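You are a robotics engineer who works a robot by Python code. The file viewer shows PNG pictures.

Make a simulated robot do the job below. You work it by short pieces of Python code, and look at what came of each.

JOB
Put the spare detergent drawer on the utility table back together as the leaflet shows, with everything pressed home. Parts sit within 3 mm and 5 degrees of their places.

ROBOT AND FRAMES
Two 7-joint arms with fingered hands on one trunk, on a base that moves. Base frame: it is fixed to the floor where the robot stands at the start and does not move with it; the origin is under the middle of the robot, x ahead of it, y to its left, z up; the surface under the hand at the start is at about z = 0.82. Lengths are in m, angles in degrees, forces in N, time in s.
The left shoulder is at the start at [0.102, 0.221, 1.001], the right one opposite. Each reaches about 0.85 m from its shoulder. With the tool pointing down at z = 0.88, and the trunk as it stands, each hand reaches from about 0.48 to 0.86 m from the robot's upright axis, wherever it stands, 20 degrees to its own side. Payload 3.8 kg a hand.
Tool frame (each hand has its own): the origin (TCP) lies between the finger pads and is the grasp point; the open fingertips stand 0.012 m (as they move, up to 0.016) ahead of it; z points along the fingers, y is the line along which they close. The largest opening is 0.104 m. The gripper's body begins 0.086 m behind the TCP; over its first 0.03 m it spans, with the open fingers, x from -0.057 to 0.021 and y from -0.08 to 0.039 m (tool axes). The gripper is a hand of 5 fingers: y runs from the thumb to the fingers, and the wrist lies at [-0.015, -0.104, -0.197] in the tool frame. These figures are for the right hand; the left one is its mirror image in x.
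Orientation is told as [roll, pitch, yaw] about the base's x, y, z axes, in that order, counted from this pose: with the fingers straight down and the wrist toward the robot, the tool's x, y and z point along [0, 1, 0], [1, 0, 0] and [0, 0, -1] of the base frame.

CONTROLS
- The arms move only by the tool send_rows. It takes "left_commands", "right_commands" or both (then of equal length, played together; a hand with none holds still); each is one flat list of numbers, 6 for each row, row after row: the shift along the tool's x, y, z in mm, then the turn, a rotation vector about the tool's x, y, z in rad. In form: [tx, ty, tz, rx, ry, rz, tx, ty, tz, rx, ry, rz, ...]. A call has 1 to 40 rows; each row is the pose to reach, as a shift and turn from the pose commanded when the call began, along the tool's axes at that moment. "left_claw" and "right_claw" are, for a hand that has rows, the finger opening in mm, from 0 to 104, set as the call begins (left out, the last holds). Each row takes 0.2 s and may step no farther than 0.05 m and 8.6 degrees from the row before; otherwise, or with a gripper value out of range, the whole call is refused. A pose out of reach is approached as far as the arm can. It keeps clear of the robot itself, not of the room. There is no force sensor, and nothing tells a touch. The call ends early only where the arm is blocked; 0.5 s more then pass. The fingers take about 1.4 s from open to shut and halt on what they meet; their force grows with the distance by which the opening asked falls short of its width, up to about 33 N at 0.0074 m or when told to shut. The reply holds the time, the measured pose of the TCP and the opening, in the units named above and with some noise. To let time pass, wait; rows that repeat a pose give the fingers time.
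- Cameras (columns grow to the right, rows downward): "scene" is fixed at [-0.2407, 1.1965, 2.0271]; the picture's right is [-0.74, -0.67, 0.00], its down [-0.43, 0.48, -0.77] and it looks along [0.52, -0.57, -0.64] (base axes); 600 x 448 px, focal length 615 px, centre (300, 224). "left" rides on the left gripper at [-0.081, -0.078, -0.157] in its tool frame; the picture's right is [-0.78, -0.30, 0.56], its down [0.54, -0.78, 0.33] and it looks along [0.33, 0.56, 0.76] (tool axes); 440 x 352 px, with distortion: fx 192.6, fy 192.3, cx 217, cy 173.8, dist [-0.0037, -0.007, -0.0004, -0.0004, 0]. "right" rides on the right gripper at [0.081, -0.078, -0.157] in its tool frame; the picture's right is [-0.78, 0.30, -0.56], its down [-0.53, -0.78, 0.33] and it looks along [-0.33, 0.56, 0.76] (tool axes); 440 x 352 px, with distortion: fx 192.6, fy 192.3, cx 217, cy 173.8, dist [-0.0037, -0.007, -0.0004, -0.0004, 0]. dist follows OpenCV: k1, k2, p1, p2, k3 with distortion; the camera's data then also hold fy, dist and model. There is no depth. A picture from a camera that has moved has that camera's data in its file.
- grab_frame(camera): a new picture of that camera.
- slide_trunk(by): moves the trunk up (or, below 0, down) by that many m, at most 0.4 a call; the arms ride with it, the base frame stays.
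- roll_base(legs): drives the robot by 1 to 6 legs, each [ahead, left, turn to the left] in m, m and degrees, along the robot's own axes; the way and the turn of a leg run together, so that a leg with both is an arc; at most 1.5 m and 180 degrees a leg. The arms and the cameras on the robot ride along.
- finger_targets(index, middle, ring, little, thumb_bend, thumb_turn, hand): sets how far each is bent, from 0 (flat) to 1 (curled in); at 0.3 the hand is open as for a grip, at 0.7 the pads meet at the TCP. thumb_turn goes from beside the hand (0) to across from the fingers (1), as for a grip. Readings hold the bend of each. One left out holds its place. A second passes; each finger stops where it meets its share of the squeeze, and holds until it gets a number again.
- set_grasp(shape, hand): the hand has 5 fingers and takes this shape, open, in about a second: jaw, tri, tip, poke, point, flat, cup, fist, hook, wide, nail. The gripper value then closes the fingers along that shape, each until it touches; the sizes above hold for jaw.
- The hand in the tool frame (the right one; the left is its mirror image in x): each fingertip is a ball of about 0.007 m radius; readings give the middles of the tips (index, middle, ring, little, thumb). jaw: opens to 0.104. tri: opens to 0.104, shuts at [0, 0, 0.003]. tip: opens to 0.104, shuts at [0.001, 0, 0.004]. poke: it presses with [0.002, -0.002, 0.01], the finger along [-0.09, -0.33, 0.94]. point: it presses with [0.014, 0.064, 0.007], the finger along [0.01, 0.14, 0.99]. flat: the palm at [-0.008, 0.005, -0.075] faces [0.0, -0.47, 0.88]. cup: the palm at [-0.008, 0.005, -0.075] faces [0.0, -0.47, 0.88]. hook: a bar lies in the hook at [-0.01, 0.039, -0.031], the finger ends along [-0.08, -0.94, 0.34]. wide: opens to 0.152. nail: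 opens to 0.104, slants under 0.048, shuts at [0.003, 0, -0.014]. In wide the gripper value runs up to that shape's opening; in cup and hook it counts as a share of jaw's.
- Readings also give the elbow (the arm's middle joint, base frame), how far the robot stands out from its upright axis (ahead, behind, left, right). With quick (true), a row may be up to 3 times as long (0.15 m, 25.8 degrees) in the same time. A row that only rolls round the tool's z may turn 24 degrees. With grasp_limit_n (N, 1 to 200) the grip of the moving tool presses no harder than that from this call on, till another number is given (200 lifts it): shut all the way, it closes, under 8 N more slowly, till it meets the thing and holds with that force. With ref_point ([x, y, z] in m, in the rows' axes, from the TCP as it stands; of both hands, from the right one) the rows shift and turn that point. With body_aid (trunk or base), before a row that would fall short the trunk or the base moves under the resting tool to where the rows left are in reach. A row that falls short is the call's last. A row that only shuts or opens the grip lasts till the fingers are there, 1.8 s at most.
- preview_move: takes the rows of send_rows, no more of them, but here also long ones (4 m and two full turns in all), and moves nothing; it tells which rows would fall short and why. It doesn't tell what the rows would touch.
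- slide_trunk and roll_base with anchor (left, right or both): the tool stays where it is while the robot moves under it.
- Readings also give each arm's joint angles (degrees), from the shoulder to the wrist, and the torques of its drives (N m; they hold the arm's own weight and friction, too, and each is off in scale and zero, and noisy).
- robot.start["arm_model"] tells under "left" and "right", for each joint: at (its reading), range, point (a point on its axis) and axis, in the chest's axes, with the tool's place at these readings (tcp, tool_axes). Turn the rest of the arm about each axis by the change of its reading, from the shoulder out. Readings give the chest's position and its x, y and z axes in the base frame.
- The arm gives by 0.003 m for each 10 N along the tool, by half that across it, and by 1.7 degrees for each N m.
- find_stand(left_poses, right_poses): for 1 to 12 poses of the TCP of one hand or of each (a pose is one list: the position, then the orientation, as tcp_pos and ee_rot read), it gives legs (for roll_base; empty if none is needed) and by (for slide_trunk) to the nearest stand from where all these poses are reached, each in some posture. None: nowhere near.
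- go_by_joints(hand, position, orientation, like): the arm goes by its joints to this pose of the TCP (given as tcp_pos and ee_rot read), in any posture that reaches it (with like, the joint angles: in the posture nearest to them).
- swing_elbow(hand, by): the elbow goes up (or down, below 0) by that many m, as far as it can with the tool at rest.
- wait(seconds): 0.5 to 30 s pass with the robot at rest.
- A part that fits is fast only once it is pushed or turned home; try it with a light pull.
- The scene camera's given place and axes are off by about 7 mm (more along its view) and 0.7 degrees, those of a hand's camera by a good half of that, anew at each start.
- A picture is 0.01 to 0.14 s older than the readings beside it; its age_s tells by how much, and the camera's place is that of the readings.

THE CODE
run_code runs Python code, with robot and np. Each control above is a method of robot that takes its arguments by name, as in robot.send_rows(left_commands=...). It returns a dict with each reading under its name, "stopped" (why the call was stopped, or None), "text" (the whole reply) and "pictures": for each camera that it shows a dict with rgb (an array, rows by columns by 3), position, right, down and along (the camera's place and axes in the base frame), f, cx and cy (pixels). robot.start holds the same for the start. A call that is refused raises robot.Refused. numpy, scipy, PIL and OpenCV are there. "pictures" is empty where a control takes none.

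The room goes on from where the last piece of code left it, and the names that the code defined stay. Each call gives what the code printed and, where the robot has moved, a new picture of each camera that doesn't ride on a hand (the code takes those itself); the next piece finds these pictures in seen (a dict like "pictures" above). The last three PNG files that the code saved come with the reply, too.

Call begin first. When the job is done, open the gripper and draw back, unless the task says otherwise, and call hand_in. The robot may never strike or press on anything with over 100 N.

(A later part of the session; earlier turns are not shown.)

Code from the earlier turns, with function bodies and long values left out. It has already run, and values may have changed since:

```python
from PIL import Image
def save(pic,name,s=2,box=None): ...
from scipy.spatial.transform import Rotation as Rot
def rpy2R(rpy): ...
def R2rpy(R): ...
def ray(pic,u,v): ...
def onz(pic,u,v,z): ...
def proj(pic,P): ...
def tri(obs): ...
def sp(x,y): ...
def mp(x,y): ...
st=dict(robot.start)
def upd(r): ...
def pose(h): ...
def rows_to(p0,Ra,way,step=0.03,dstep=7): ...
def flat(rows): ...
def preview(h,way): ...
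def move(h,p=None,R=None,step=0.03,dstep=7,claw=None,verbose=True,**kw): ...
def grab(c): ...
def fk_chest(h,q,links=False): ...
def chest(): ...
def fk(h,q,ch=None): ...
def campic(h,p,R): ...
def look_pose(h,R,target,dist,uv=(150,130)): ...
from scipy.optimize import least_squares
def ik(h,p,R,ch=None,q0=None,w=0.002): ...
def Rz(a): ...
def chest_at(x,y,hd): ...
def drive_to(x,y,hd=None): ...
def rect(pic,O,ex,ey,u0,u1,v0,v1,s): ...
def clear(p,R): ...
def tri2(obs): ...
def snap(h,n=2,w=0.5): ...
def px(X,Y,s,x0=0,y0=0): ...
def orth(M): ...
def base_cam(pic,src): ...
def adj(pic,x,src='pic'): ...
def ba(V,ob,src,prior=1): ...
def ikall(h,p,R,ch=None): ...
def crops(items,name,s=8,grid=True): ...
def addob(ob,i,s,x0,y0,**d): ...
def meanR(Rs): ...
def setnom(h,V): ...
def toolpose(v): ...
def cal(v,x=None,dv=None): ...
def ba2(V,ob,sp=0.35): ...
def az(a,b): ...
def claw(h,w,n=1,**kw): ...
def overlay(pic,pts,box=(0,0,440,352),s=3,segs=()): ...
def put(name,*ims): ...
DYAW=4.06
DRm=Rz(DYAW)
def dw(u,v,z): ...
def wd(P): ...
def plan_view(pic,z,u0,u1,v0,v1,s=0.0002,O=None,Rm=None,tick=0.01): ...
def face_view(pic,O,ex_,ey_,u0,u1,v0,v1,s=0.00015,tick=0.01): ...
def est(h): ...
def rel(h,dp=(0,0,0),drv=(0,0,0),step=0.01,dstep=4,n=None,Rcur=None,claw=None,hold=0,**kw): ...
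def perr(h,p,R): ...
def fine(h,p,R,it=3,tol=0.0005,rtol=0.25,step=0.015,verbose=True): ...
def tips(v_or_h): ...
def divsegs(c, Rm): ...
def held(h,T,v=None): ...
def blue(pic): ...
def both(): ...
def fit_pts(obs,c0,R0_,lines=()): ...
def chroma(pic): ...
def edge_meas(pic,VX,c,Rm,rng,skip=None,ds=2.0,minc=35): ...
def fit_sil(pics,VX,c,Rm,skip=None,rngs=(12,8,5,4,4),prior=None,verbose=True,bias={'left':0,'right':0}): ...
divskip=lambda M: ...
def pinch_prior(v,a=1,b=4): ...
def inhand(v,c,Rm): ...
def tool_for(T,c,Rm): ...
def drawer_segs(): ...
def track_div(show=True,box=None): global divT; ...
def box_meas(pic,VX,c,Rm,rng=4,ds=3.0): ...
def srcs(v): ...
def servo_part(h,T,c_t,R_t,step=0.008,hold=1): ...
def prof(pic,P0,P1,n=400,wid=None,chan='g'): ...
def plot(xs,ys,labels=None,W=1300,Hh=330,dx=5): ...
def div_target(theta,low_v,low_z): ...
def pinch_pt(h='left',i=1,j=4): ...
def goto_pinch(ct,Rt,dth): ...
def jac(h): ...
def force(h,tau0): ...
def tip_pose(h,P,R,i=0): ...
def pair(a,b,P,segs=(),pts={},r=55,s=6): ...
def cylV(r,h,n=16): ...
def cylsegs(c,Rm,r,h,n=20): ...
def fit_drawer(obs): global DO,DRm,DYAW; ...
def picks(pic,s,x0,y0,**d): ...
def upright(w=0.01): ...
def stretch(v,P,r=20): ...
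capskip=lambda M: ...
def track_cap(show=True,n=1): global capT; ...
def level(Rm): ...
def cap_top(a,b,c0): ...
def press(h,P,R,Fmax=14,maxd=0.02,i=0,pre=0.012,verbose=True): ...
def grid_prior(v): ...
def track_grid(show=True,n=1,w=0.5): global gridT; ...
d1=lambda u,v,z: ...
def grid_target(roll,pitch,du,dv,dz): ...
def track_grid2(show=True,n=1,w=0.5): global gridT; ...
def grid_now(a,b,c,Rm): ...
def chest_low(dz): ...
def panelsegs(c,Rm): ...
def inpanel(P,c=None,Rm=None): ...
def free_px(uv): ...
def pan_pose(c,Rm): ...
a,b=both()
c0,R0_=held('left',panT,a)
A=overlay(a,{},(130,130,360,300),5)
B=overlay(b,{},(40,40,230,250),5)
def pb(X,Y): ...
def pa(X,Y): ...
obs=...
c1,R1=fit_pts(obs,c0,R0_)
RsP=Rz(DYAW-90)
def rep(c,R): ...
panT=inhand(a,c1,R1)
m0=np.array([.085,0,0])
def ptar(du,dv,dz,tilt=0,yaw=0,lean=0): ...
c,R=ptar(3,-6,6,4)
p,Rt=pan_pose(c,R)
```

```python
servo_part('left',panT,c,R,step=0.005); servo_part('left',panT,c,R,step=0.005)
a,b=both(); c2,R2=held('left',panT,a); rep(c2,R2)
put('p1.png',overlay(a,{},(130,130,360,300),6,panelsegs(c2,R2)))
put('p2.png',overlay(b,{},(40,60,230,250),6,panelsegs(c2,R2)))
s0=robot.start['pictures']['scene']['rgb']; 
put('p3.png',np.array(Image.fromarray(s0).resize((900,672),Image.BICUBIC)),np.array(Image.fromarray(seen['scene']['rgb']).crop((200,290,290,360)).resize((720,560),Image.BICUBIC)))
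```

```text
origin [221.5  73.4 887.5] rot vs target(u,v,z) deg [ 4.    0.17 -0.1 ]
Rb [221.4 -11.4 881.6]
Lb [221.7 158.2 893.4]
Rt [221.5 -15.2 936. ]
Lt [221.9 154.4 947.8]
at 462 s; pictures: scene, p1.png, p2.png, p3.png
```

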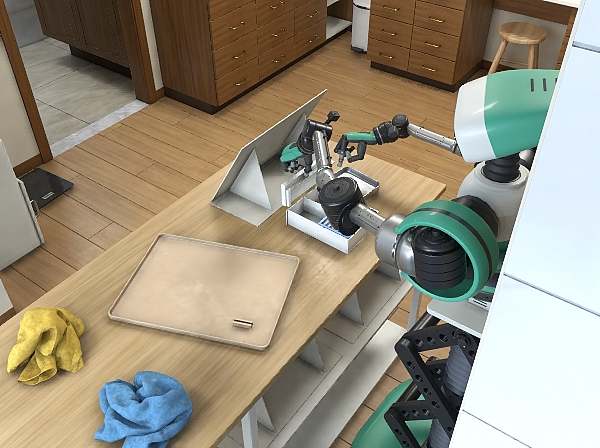

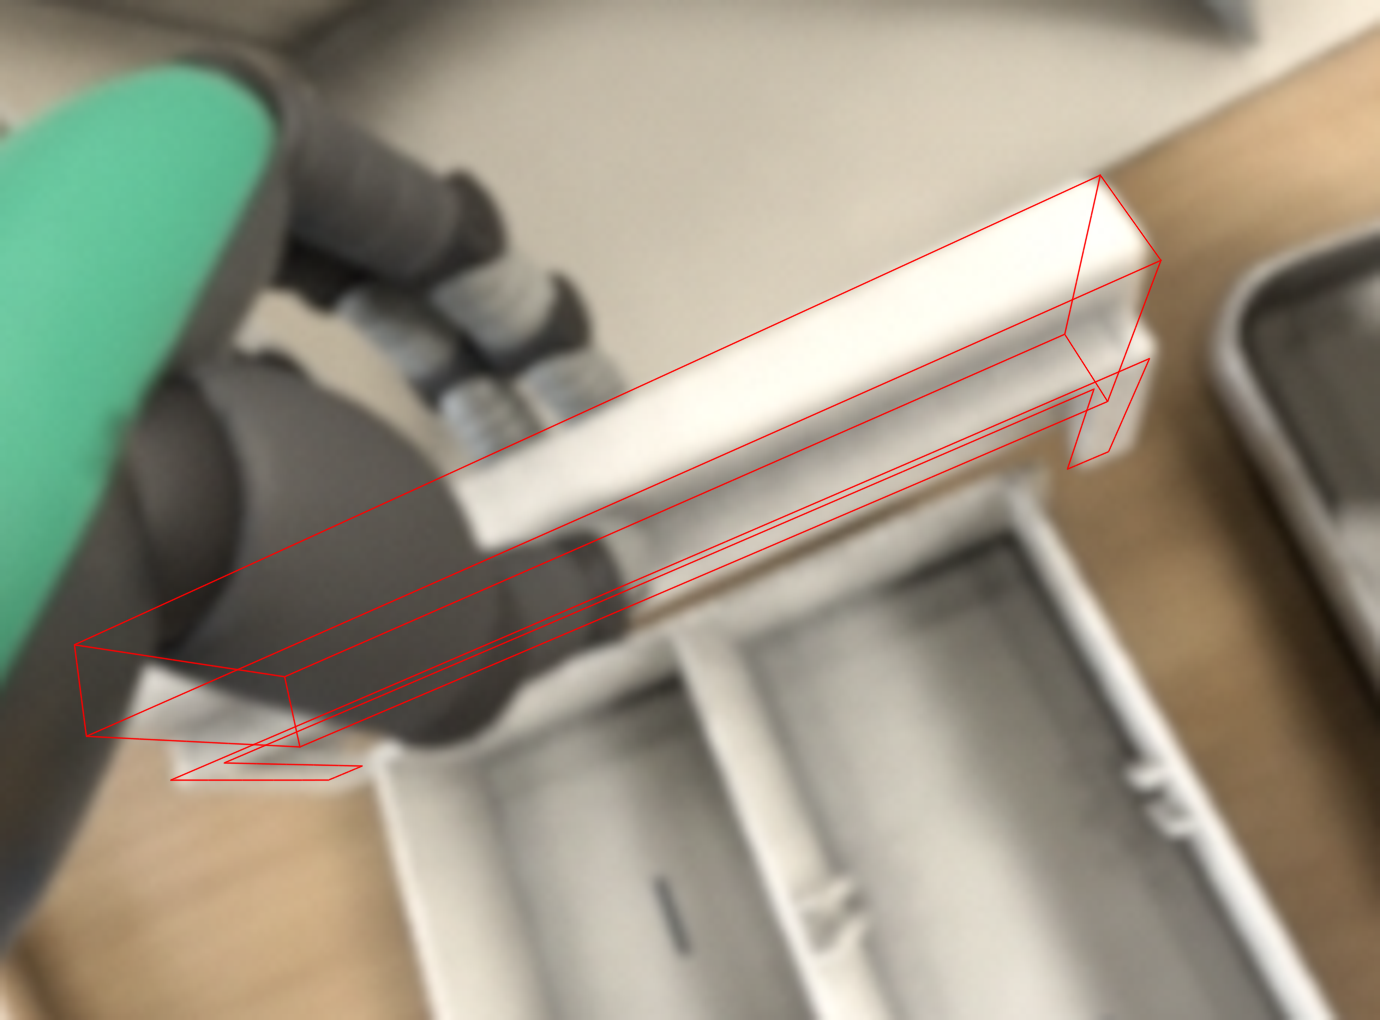

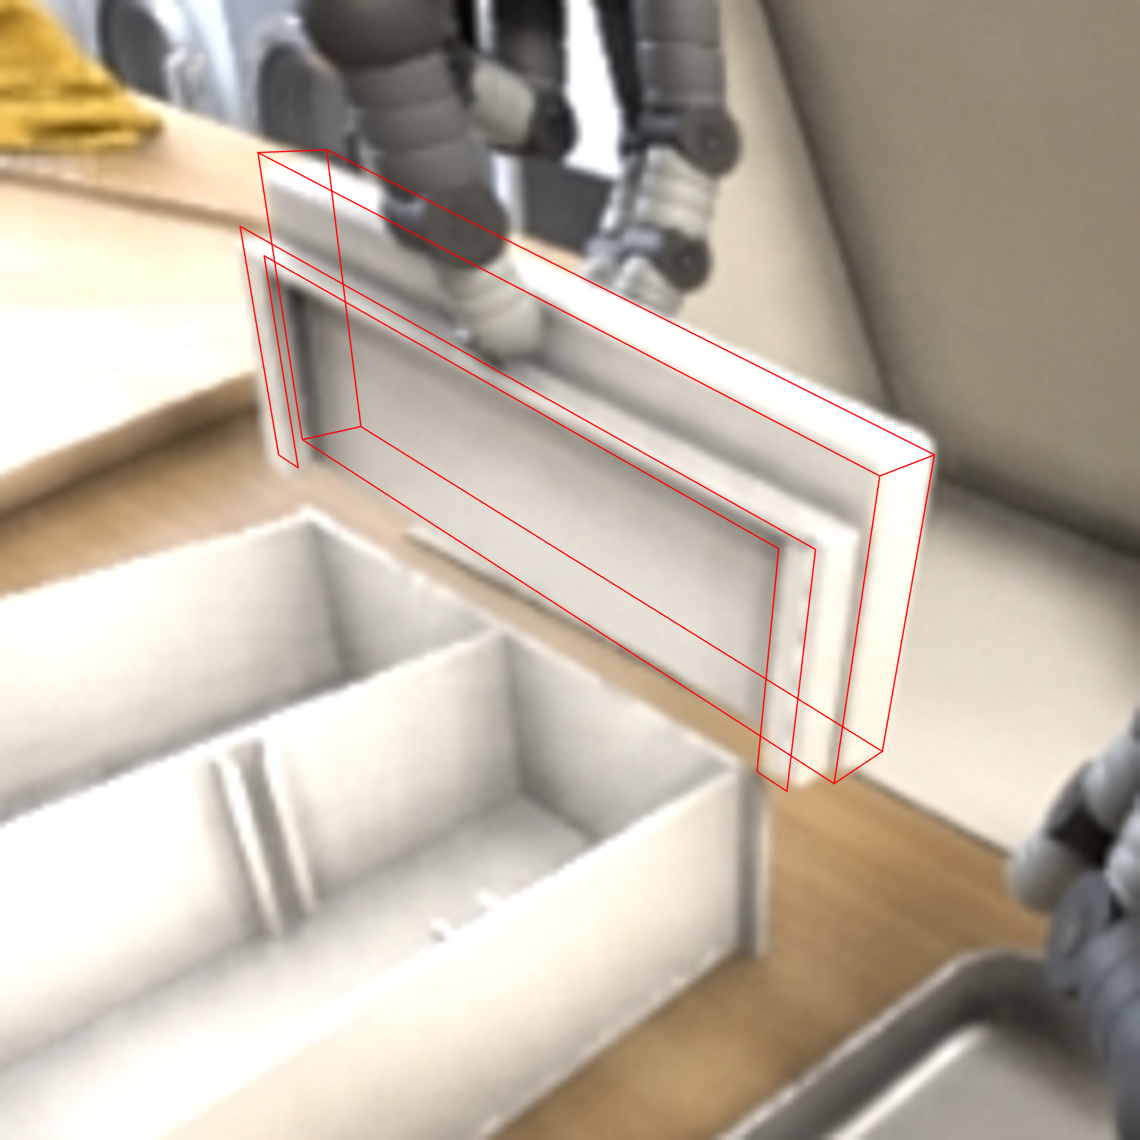

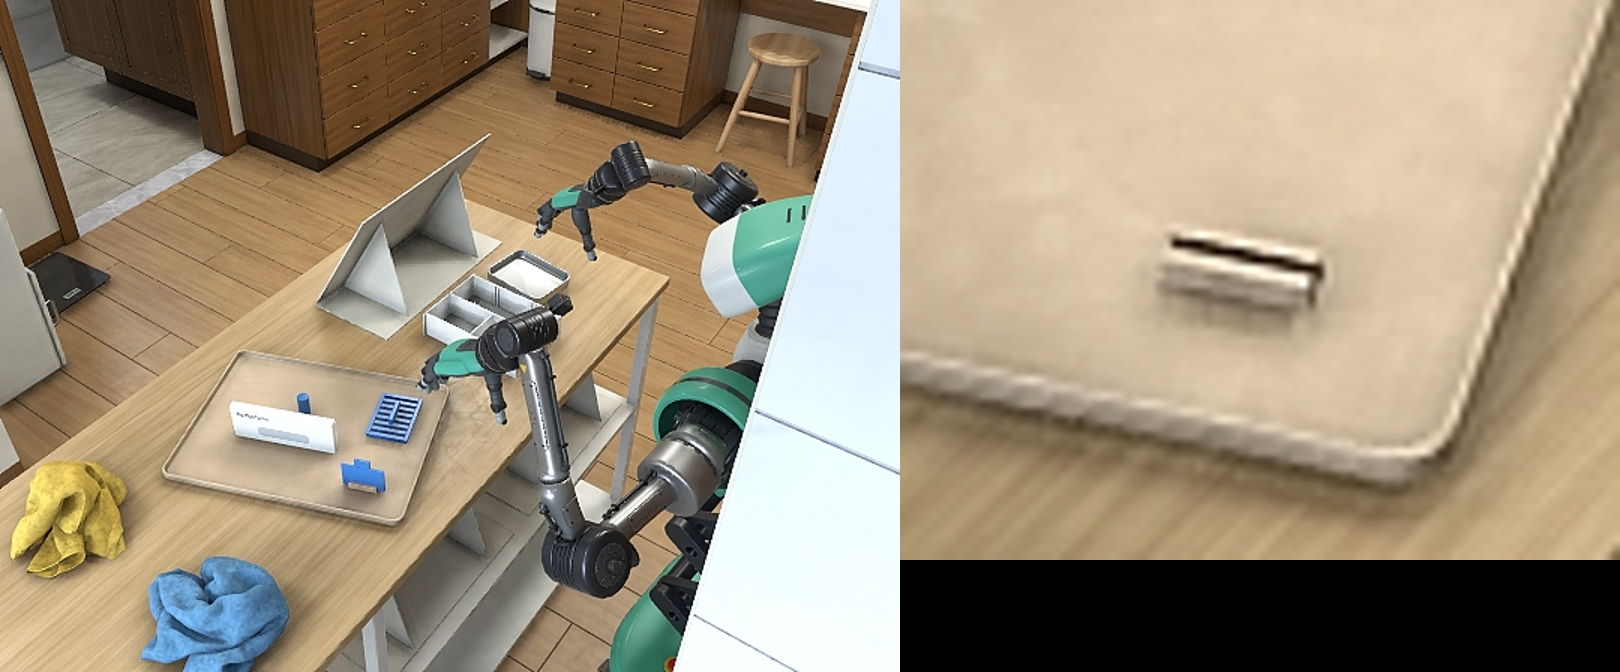

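```python
from scipy.ndimage import map_coordinates, gaussian_filter
a_ref,b_ref=obs[-1][0],obs[0][0]
# edges: cam, P0, P1, direction (model) toward the brighter side, n
PE=[('b',(-.07,-.009,.0545),(.07,-.009,.0545),(0,0,1),14),
('b',(.035,.016,.073),(.088,.016,.073),(0,0,-1),8),
('b',(.02,0,.073),(.085,0,.073),(0,0,1),8),
('b',(.094,.016,.008),(.094,.016,.066),(0,-1,0),10),
('b',(.0805,-.009,.012),(.0805,-.009,.05),(1,0,0),8),
('b',(-.0805,-.009,.012),(-.0805,-.009,.05),(-1,0,0),8),
('b',(.094,0,.008),(.094,0,.05),(0,1,0),8),
('a',(0.0,.016,.073),(.085,.016,.073),(0,-1,0),12),
('a',(.01,0,.073),(.085,0,.073),(0,1,0),10),
('a',(.094,.003,.073),(.094,.013,.073),(-1,0,0),5),
('a',(.089,-.009,.008),(.089,-.009,.052),(-1,0,0),6),
('a',(.0805,-.009,.004),(.0805,-.009,.03),(1,0,0),4),
('a',(-.089,-.009,.01),(-.089,-.009,.052),(0,1,0),6)]
def edge_meas(pics,c,R,E,rad=3.0,bias=None):
    out=[]
    G={k:gaussian_filter(p['rgb'][...,2].astype(float),0.6) for k,p in pics.items()}
    for j,(k,P0,P1,d,n) in enumerate(E):
        if k not in pics: continue
        pic=pics[k]; M=np.linspace(P0,P1,n); W=c+M@R.T; q=proj(pic,W)
        t=q[-1]-q[0]; t/=np.linalg.norm(t); nn=np.array([-t[1],t[0]])
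        dq=proj(pic,W[n//2]+R@np.array(d)*.002)[0]-q[n//2]
        if dq@nn<0: nn=-nn
        b0=0 if bias is None else bias[j]
        ss=np.arange(-rad-.5,rad+.51,0.1)+b0
        for m,qq in zip(M,q):
            pr=np.mean([map_coordinates(G[k],[(qq[1]+ss*nn[1]+o*t[1]),(qq[0]+ss*nn[0]+o*t[0])],order=3,prefilter=False) for o in(-1,0,1)],0)
            g=pr[10:]-pr[:-10]; i=np.argmax(g)
            if g[i]>4 and 0<i<len(g)-1: out.append((j,pic,m,qq+nn*(ss[i+5]-b0),nn,ss[i+5]))
    return out
o=edge_meas(dict(a=a_ref,b=b_ref),c1,R1,PE)
PB=[np.median([x[5] for x in o if x[0]==j]) for j in range(len(PE))]
for j in range(len(PE)): print(j,PE[j][0],np.round([x[5] for x in o if x[0]==j],1))
def track(pics,c,R,E=None,bias=None,rads=(4,3,2,1.5),verbose=True):
    E=PE if E is None else E; bias=PB if bias is None else bias
    for rad in rads:
        o=edge_meas(pics,c,R,E,rad,bias)
        def f(z):
            Rn=R@Rot.from_rotvec(z[3:]).as_matrix()
            return np.r_[[(proj(p,c+z[:3]+Rn@m)[0]-q)@nn for j,p,m,q,nn,_ in o],z[:3]*20,z[3:]*2]
        s=least_squares(f,np.zeros(6),x_scale=[.001]*3+[.02]*3,loss='soft_l1',f_scale=.3)
        c=c+s.x[:3];R=R@Rot.from_rotvec(s.x[3:]).as_matrix()
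    if verbose: print('n',len(o),'per edge',[round(float(np.median([e for e,x in zip(s.fun,o) if x[0]==j] or [np.nan])),1) for j in range(len(E))])
    return c,R
c3,R3=track(dict(a=a,b=b),c2,R2); rep(c3,R3)
put('p1.png',overlay(a,{},(130,130,360,300),4,panelsegs(c3,R3)),overlay(b,{},(40,60,230,250),4,panelsegs(c3,R3)))
```

```text
0 b [ 0.3  0.1  0.2  0.1  0.1  0.1 -0.2 -0.1  0.1  0.1  0.   0.   0.1 -0.1]
1 b [-0.1  0.  -0.1 -0.1  0.   0.1  0.1  0.1]
2 b [-1.1 -1.5 -1.4 -1.6 -1.8 -1.7 -2.  -2. ]
3 b [0.8 0.7 0.7 0.5 0.3 0.4 0.3 0.2 0.2 0.2]
4 b [0.1 0.1 0.3 0.2 0.4 0.5 0.5 0.4]
5 b [ 0.   0.  -0.1]
6 b [-0.1  0.   0.   0.   0.2  0.2  0.3  0.2]
7 a [1.9 1.9 2.  2.1 2.1 2.3 2.1 2.3 2.4 2.2 2.2 2.1]
8 a [-0.2 -0.2 -0.1 -0.5 -0.2 -0.4 -0.2 -0.3 -0.4 -0.6]
9 a [1.  0.9 0.9 1.1 1.8]
10 a [-1.5 -1.6 -1.6 -1.6 -1.6 -1.3]
11 a [-1.5 -2.3 -2.7 -2.7]
12 a [-1.4 -1.5 -1.4 -1.4 -1.2 -1.1]
n 107 per edge [0.1, -0.0, -0.1, 0.1, -0.0, -0.3, 0.1, 0.0, 0.1, 0.3, -0.2, -0.1, -0.3]
origin [219.8  71.2 887.3] rot vs target(u,v,z) deg [1.91 1.99 0.4 ]
Rb [220.4 -13.8 884.5]
Lb [219.3 156.1 890.1]
Rt [222.3 -15.6 938.9]
Lt [221.2 154.3 944.6]
at 462 s; pictures: p1.png
```

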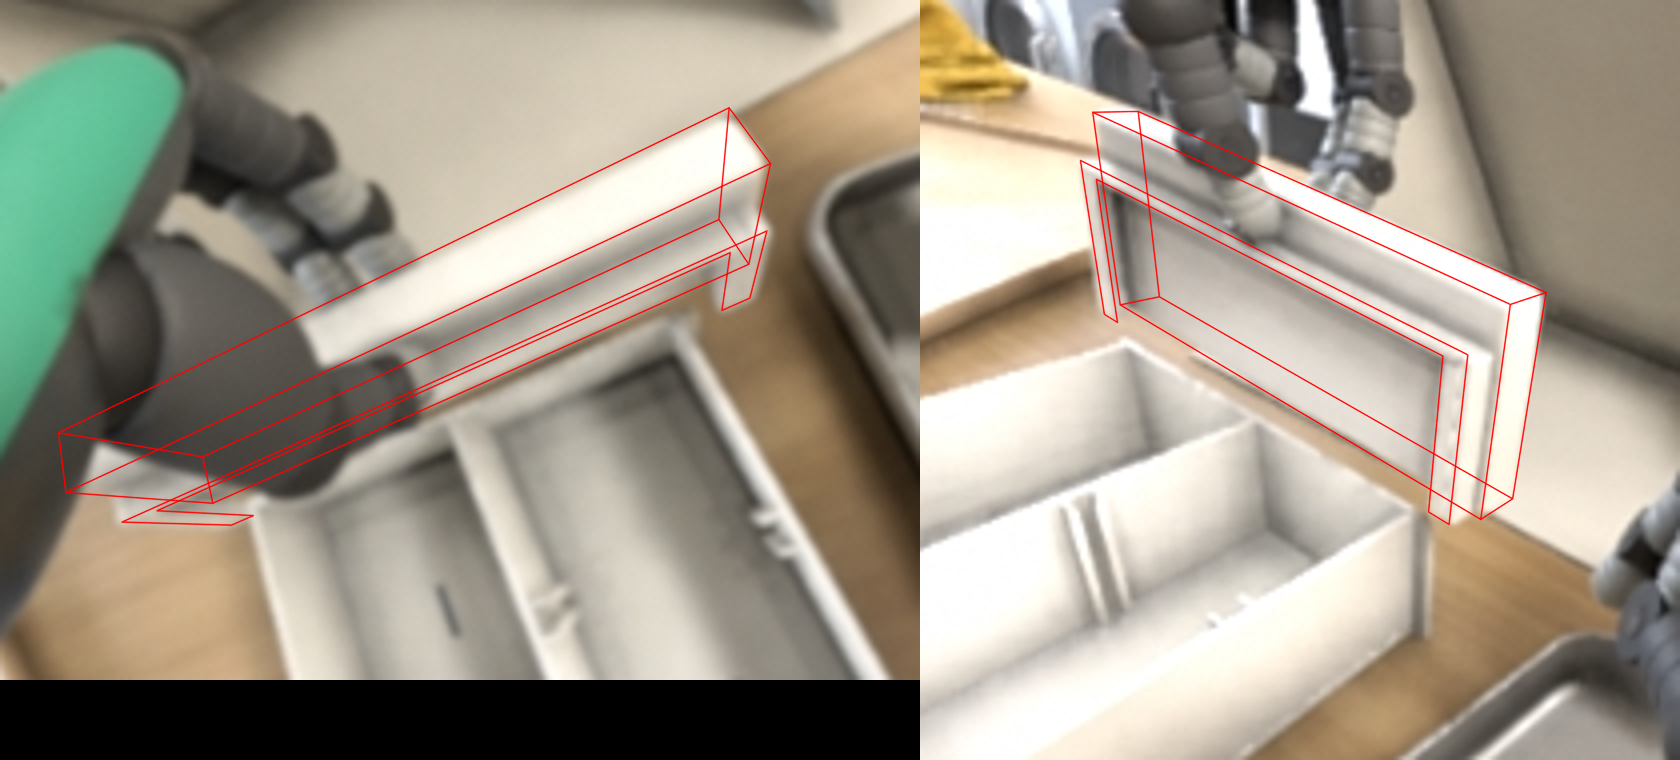

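```python
panT=inhand(a,c3,R3)
def look(show=True,s=4):
    global a,b,cP,RP,panT
    a,b=both(); c_,R_=held('left',panT,a); cP,RP=track(dict(a=a,b=b),c_,R_); 
    d=Rot.from_matrix(RP@R_.T).as_rotvec(); print('slip: mm',(DRm.T@(cP-c_)*1000).round(1),'deg',np.degrees(DRm.T@d).round(2),'open',st['left_opening'])
    panT=inhand(a,cP,RP); rep(cP,RP)
    if show:
        put('p1.png',overlay(a,{},(130,130,360,300),s,panelsegs(cP,RP)),overlay(b,{},(40,60,230,250),s,panelsegs(cP,RP)))
upd(robot.wait(seconds=2)); look(False)
T=tips('left')
for k in T: print(k,(RP.T@(T[k]-cP)*1000).round(1))
```

```text
n 106 per edge [0.1, -0.2, -0.6, -0.0, -0.1, -0.2, 0.1, 0.1, 0.2, 0.5, -0.2, -0.0, -0.2]
slip: mm [ 0.1  0.6 -0. ] deg [ 0.21 -0.16 -0.69] open 0.0121
origin [219.9  71.7 887.3] rot vs target(u,v,z) deg [ 2.12  1.82 -0.28]
Rb [219.5 -13.2 884.1]
Lb [220.4 156.7 890.4]
Rt [221.2 -15.2 938.6]
Lt [222.1 154.6 944.9]
i [ 6.8 21.  65.5]
m [-9.5 22.  61.2]
r [-40.2   8.1 126.5]
l [-52.2   6.  129.4]
th [-0.1 -5.1 66.3]
at 464 s; pictures: scene
```

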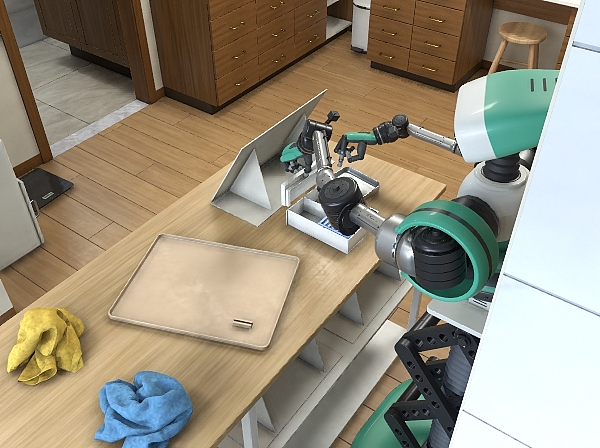

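```python
c,R=ptar(3,-6,6,4)
servo_part('left',panT,c,R,step=0.005)
for i in range(3):
    look(i==2); print({k:round(v,3) for k,v in st['left_fingers'].items()} if isinstance(st.get('left_fingers'),dict) else [ (k,st[k]) for k in st if 'left' in k and 'bend' in k])
    if i<2: upd(robot.wait(seconds=0.7))
```

```text
n 105 per edge [0.1, -0.2, -0.5, 0.1, -0.0, -0.2, 0.1, 0.1, 0.1, 0.3, -0.2, -0.1, -0.2]
slip: mm [-1.1 -0.1  0.5] deg [ 0.    1.01 -0.09] open 0.0116
origin [222.3  72.4 886.3] rot vs target(u,v,z) deg [4.35 0.73 0.06]
Rb [222.4 -12.4 879.8]
Lb [222.3 157.1 892.7]
Rt [223.1 -16.5 934.1]
Lt [223. 153. 947.]
[('left_bend', [0.66, 0.65, 1.0, 1.0, 0.65, 1.0])]
n 106 per edge [0.1, 0.1, -0.2, 0.2, 0.1, -0.2, 0.1, 0.0, 0.1, 0.2, -0.2, -0.2, -0.3]
slip: mm [-0.4 -0.3 -0.1] deg [-0.13  0.16  0.62] open 0.0117
origin [221.8  71.9 886.1] rot vs target(u,v,z) deg [4.21 0.92 0.67]
Rb [222.7 -12.8 879.9]
Lb [220.9 156.7 892.3]
Rt [223.6 -16.8 934.2]
Lt [221.8 152.7 946.7]
[('left_bend', [0.65, 0.65, 1.0, 1.0, 0.65, 1.0])]
n 106 per edge [0.1, -0.2, -0.6, 0.1, 0.1, -0.3, -0.0, 0.1, 0.2, 0.4, -0.3, -0.2, -0.4]
slip: mm [ 0.3  0.8 -0.1] deg [ 0.68 -0.3   0.27] open 0.0115
origin [222.2  72.7 886. ] rot vs target(u,v,z) deg [4.89 0.63 0.96]
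Rb [223.6 -12.  878.8]
Lb [220.8 157.4 893.3]
Rt [224.2 -16.6 933.1]
Lt [221.5 152.8 947.6]
[('left_bend', [0.65, 0.66, 1.0, 1.0, 0.65, 1.0])]
at 467 s; pictures: scene, p1.png
```

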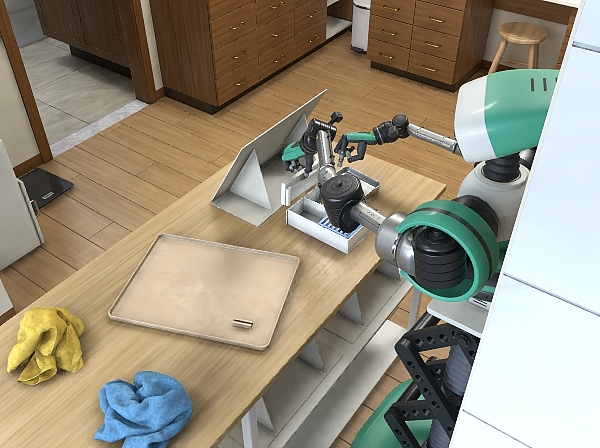

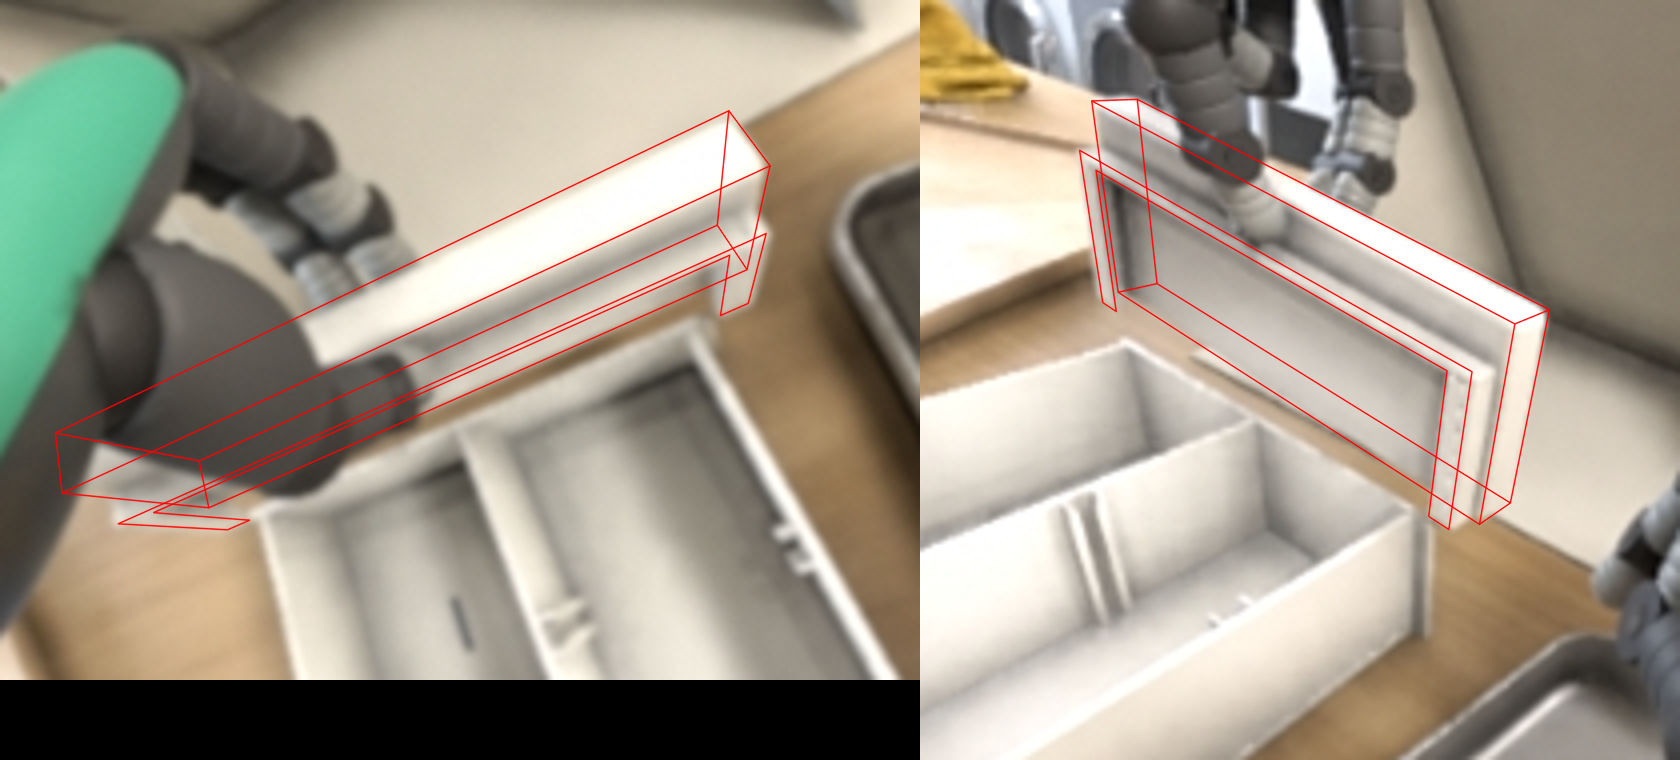

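```python
rel('left',[0,0,-0.011],step=0.004,hold=1)
look(False)
put('p1.png',overlay(a,{},(130,130,360,300),4),overlay(b,{},(40,60,230,250),4))
put('p2.png',overlay(a,{},(280,170,340,230),12),overlay(b,{},(140,160,200,230),12))
```

```text
n 102 per edge [0.2, -0.1, -0.4, 0.1, 0.1, -0.2, 0.1, 0.1, 0.1, 0.4, -0.1, 0.1, -0.1]
slip: mm [ 0.3 -0.  -1.3] deg [0.2  0.05 0.09] open 0.0115
origin [222.5  73.4 874.7] rot vs target(u,v,z) deg [5.09 0.67 1.11]
Rb [224.1 -11.3 867.2]
Lb [220.9 158.  882.3]
Rt [224.8 -16.1 921.4]
Lt [221.6 153.2 936.5]
at 468 s; pictures: scene, p1.png, p2.png
```

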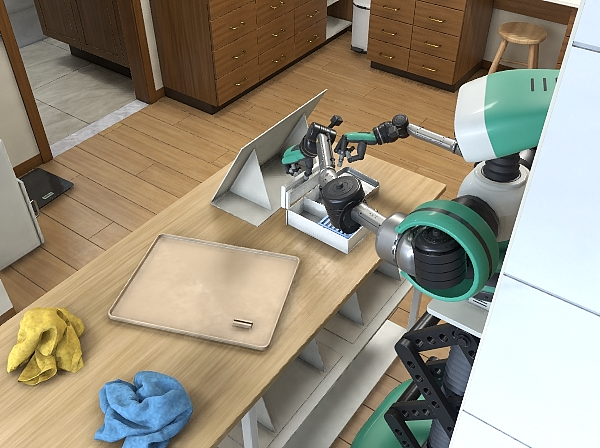

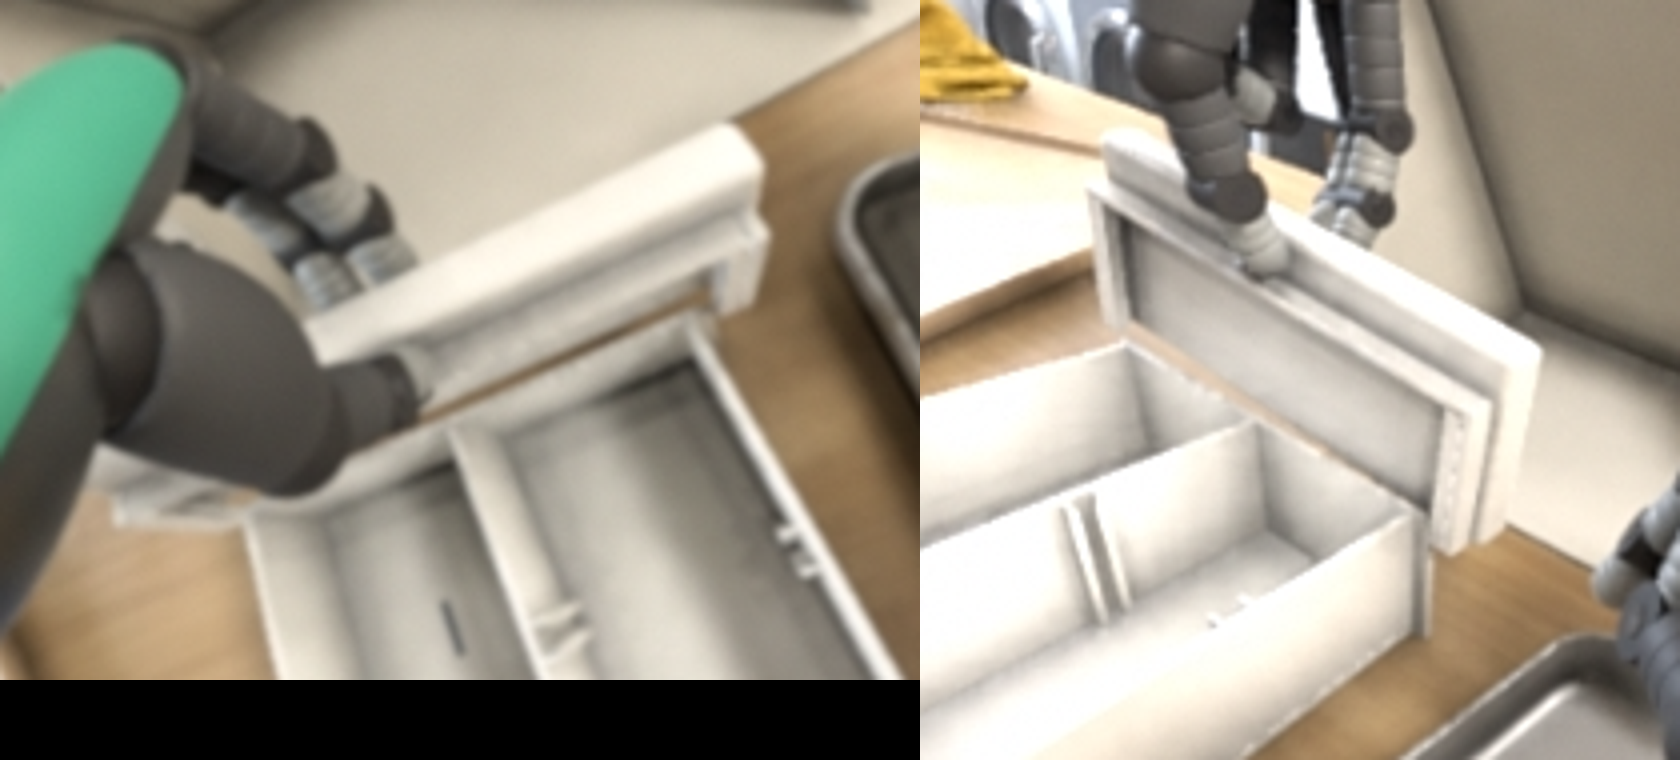

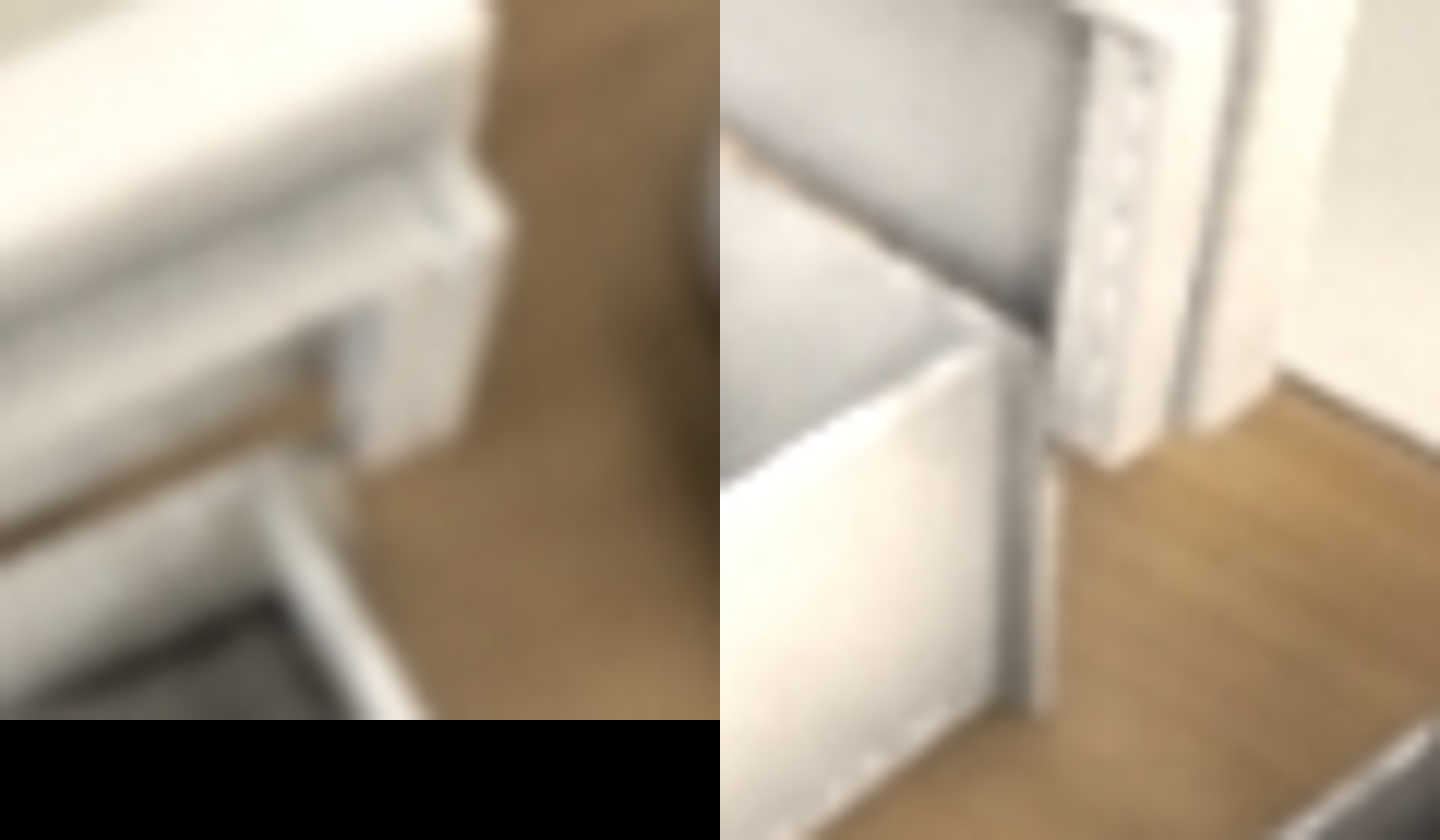

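```python
rel('left',DRm@[0,-0.0015,0],n=1)
c,R=ptar(-0.3,-7.5,-8,5,0,0.5)
servo_part('left',panT,c,R,step=0.002)
def zoom():
    put('p1.png',overlay(a,{},(130,130,360,300),4),overlay(b,{},(40,60,230,250),4))
    put('p2.png',overlay(a,{},(280,170,340,230),12),overlay(b,{},(140,160,200,230),10),overlay(b,{},(70,115,115,165),10))
look(False); zoom()
```

```text
n 103 per edge [0.2, -0.0, -0.1, 0.0, 0.2, -0.3, 0.1, 0.2, 0.0, 0.9, -0.2, 0.0, -0.3]
slip: mm [-0.4  0.2 -0.6] deg [-0.    0.45  0.06] open 0.0115
origin [219.1  72.6 874.7] rot vs target(u,v,z) deg [ 4.73  0.73 -0.14]
Rb [218.9 -12.1 867.7]
Lb [219.4 157.3 881.7]
Rt [219.6 -16.6 922.1]
Lt [220.1 152.8 936.1]
at 470 s; pictures: scene, p1.png, p2.png
```

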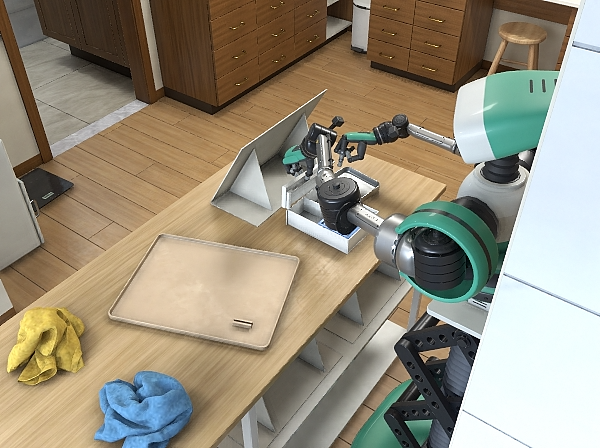

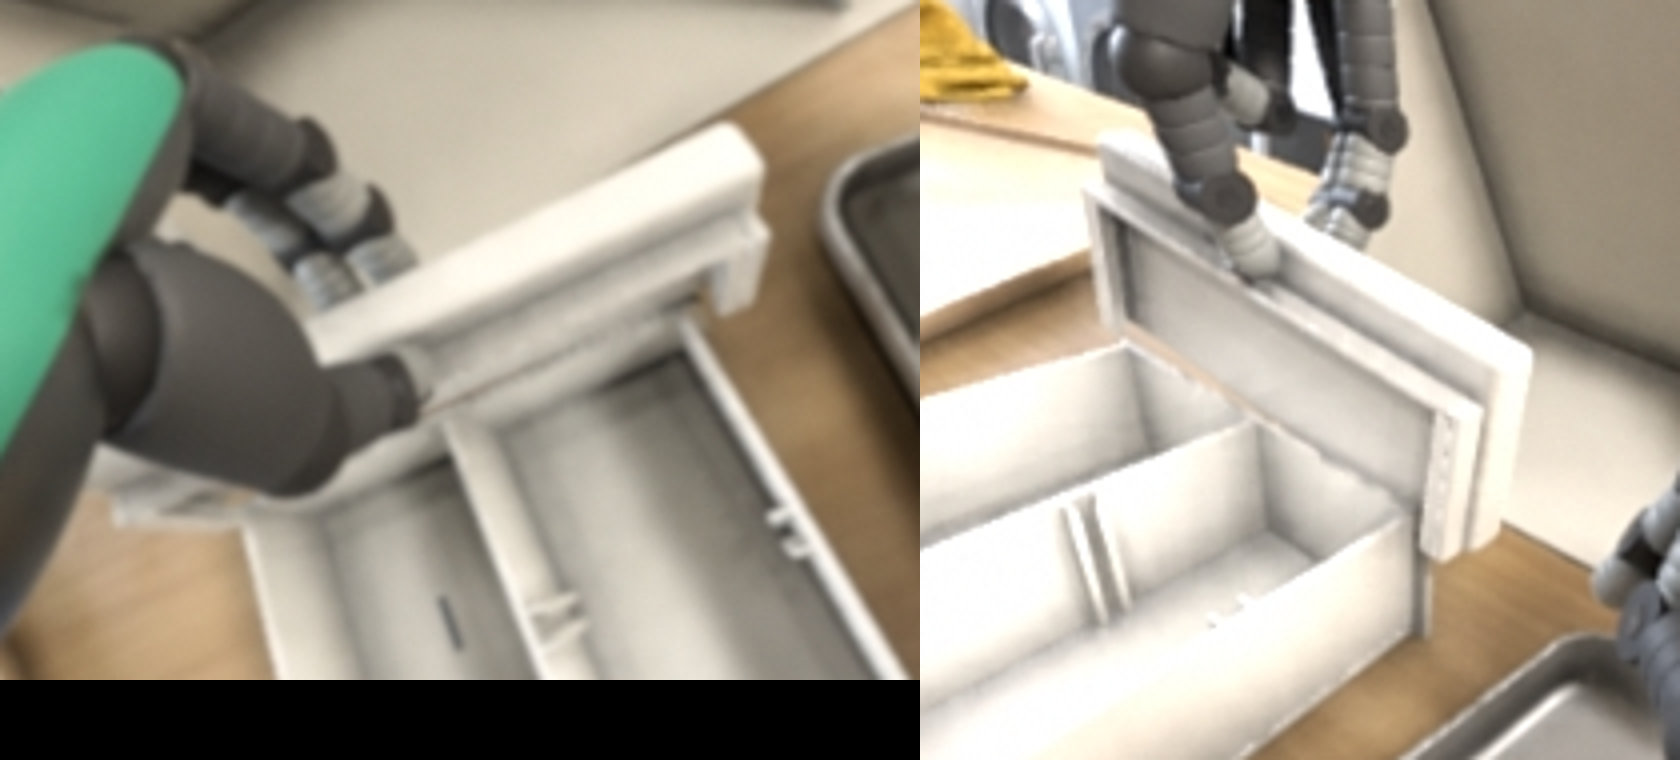

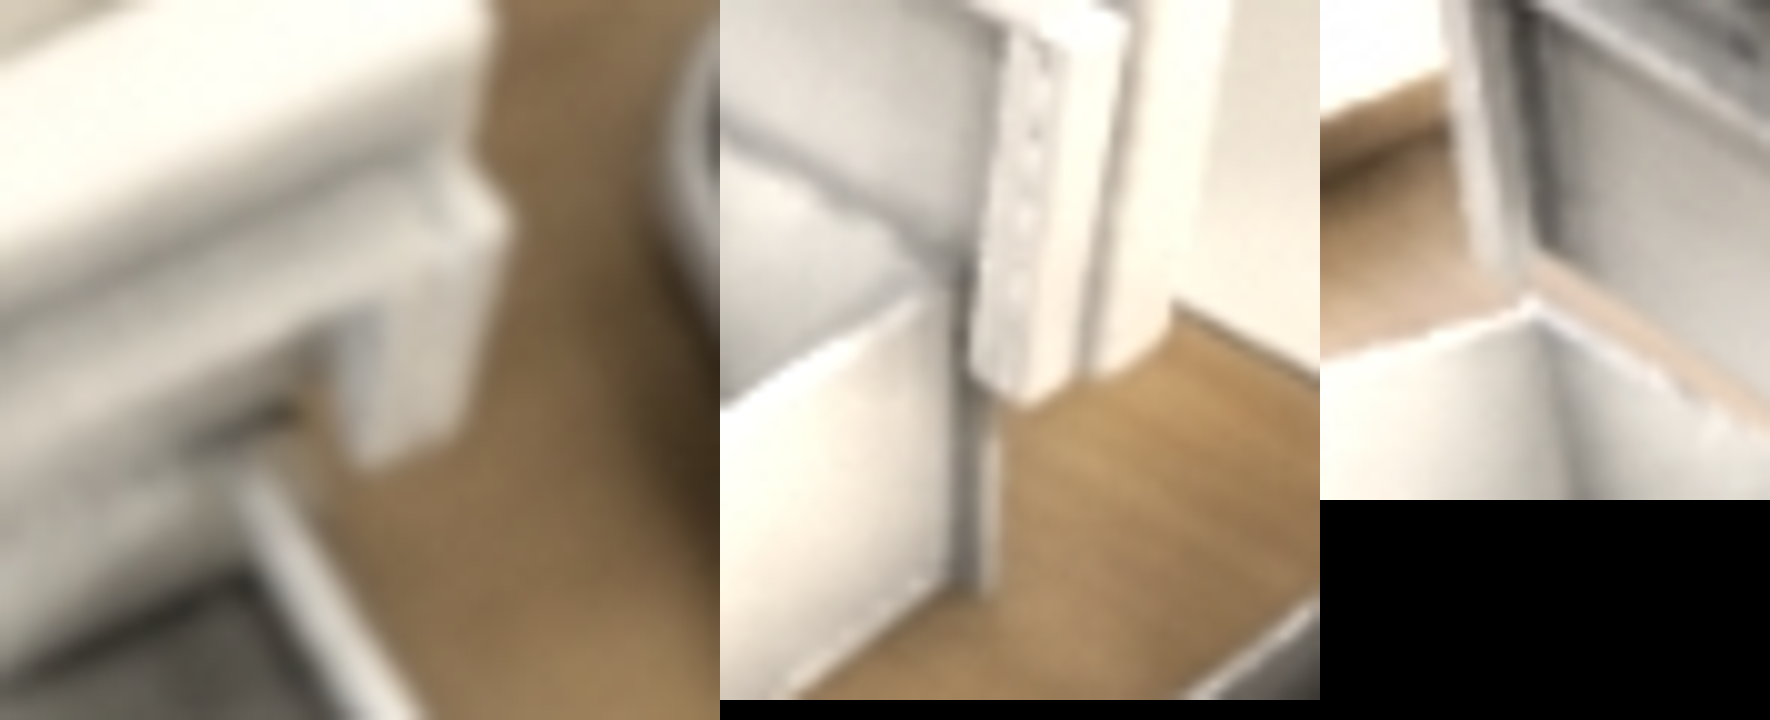

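```python
def shift(p0,p1,box):
    x0,y0,x1,y1=box
    g=lambda p: gaussian_filter(p['rgb'].astype(np.float32).mean(2),0.7)
    A,B=g(p0),g(p1); Y,X=np.mgrid[y0:y1,x0:x1]; t=A[y0:y1,x0:x1]
    def f(z): return (map_coordinates(B,[Y+z[1],X+z[0]],order=3)*z[2]+z[3]-t).ravel()
    return least_squares(f,[0.01,0.01,1,0],loss='soft_l1',f_scale=3).x[:2].round(2)
b_fix=b_ref
def drawer_shift(): print('drawer px shift: slot',shift(b_fix,b,(70,180,100,215)),'bottom front corner',shift(b_fix,b,(150,208,172,230)),'rear',shift(b_fix,b,(2,175,35,205)),'dish(ref)',shift(b_fix,b,(170,212,215,245)))
drawer_shift()
rel('left',DRm@[-0.0012,0,0],n=1,hold=1)
look(False); drawer_shift(); zoom()
```

```text
drawer px shift: slot [-0.    0.11] bottom front corner [-0.05  0.  ] rear [0.01 0.  ] dish(ref) [-0.04 -0.01]
n 99 per edge [0.1, -0.3, -0.8, -0.0, 0.0, -0.5, -0.0, 0.3, 0.1, 1.1, -0.1, -0.0, -0.4]
slip: mm [-0.2  0.2 -0.1] deg [-0.61  0.24  0.05] open 0.0114
origin [218.   71.9 873.3] rot vs target(u,v,z) deg [ 4.14  0.97 -0.05]
Rb [217.9 -12.9 867.1]
Lb [218.1 156.7 879.4]
Rt [218.8 -16.8 921.5]
Lt [219.1 152.7 933.8]
drawer px shift: slot [0.   0.02] bottom front corner [-0.    0.01] rear [0. 0.] dish(ref) [-0.01 -0.02]
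at 470 s; pictures: scene, p1.png, p2.png
```

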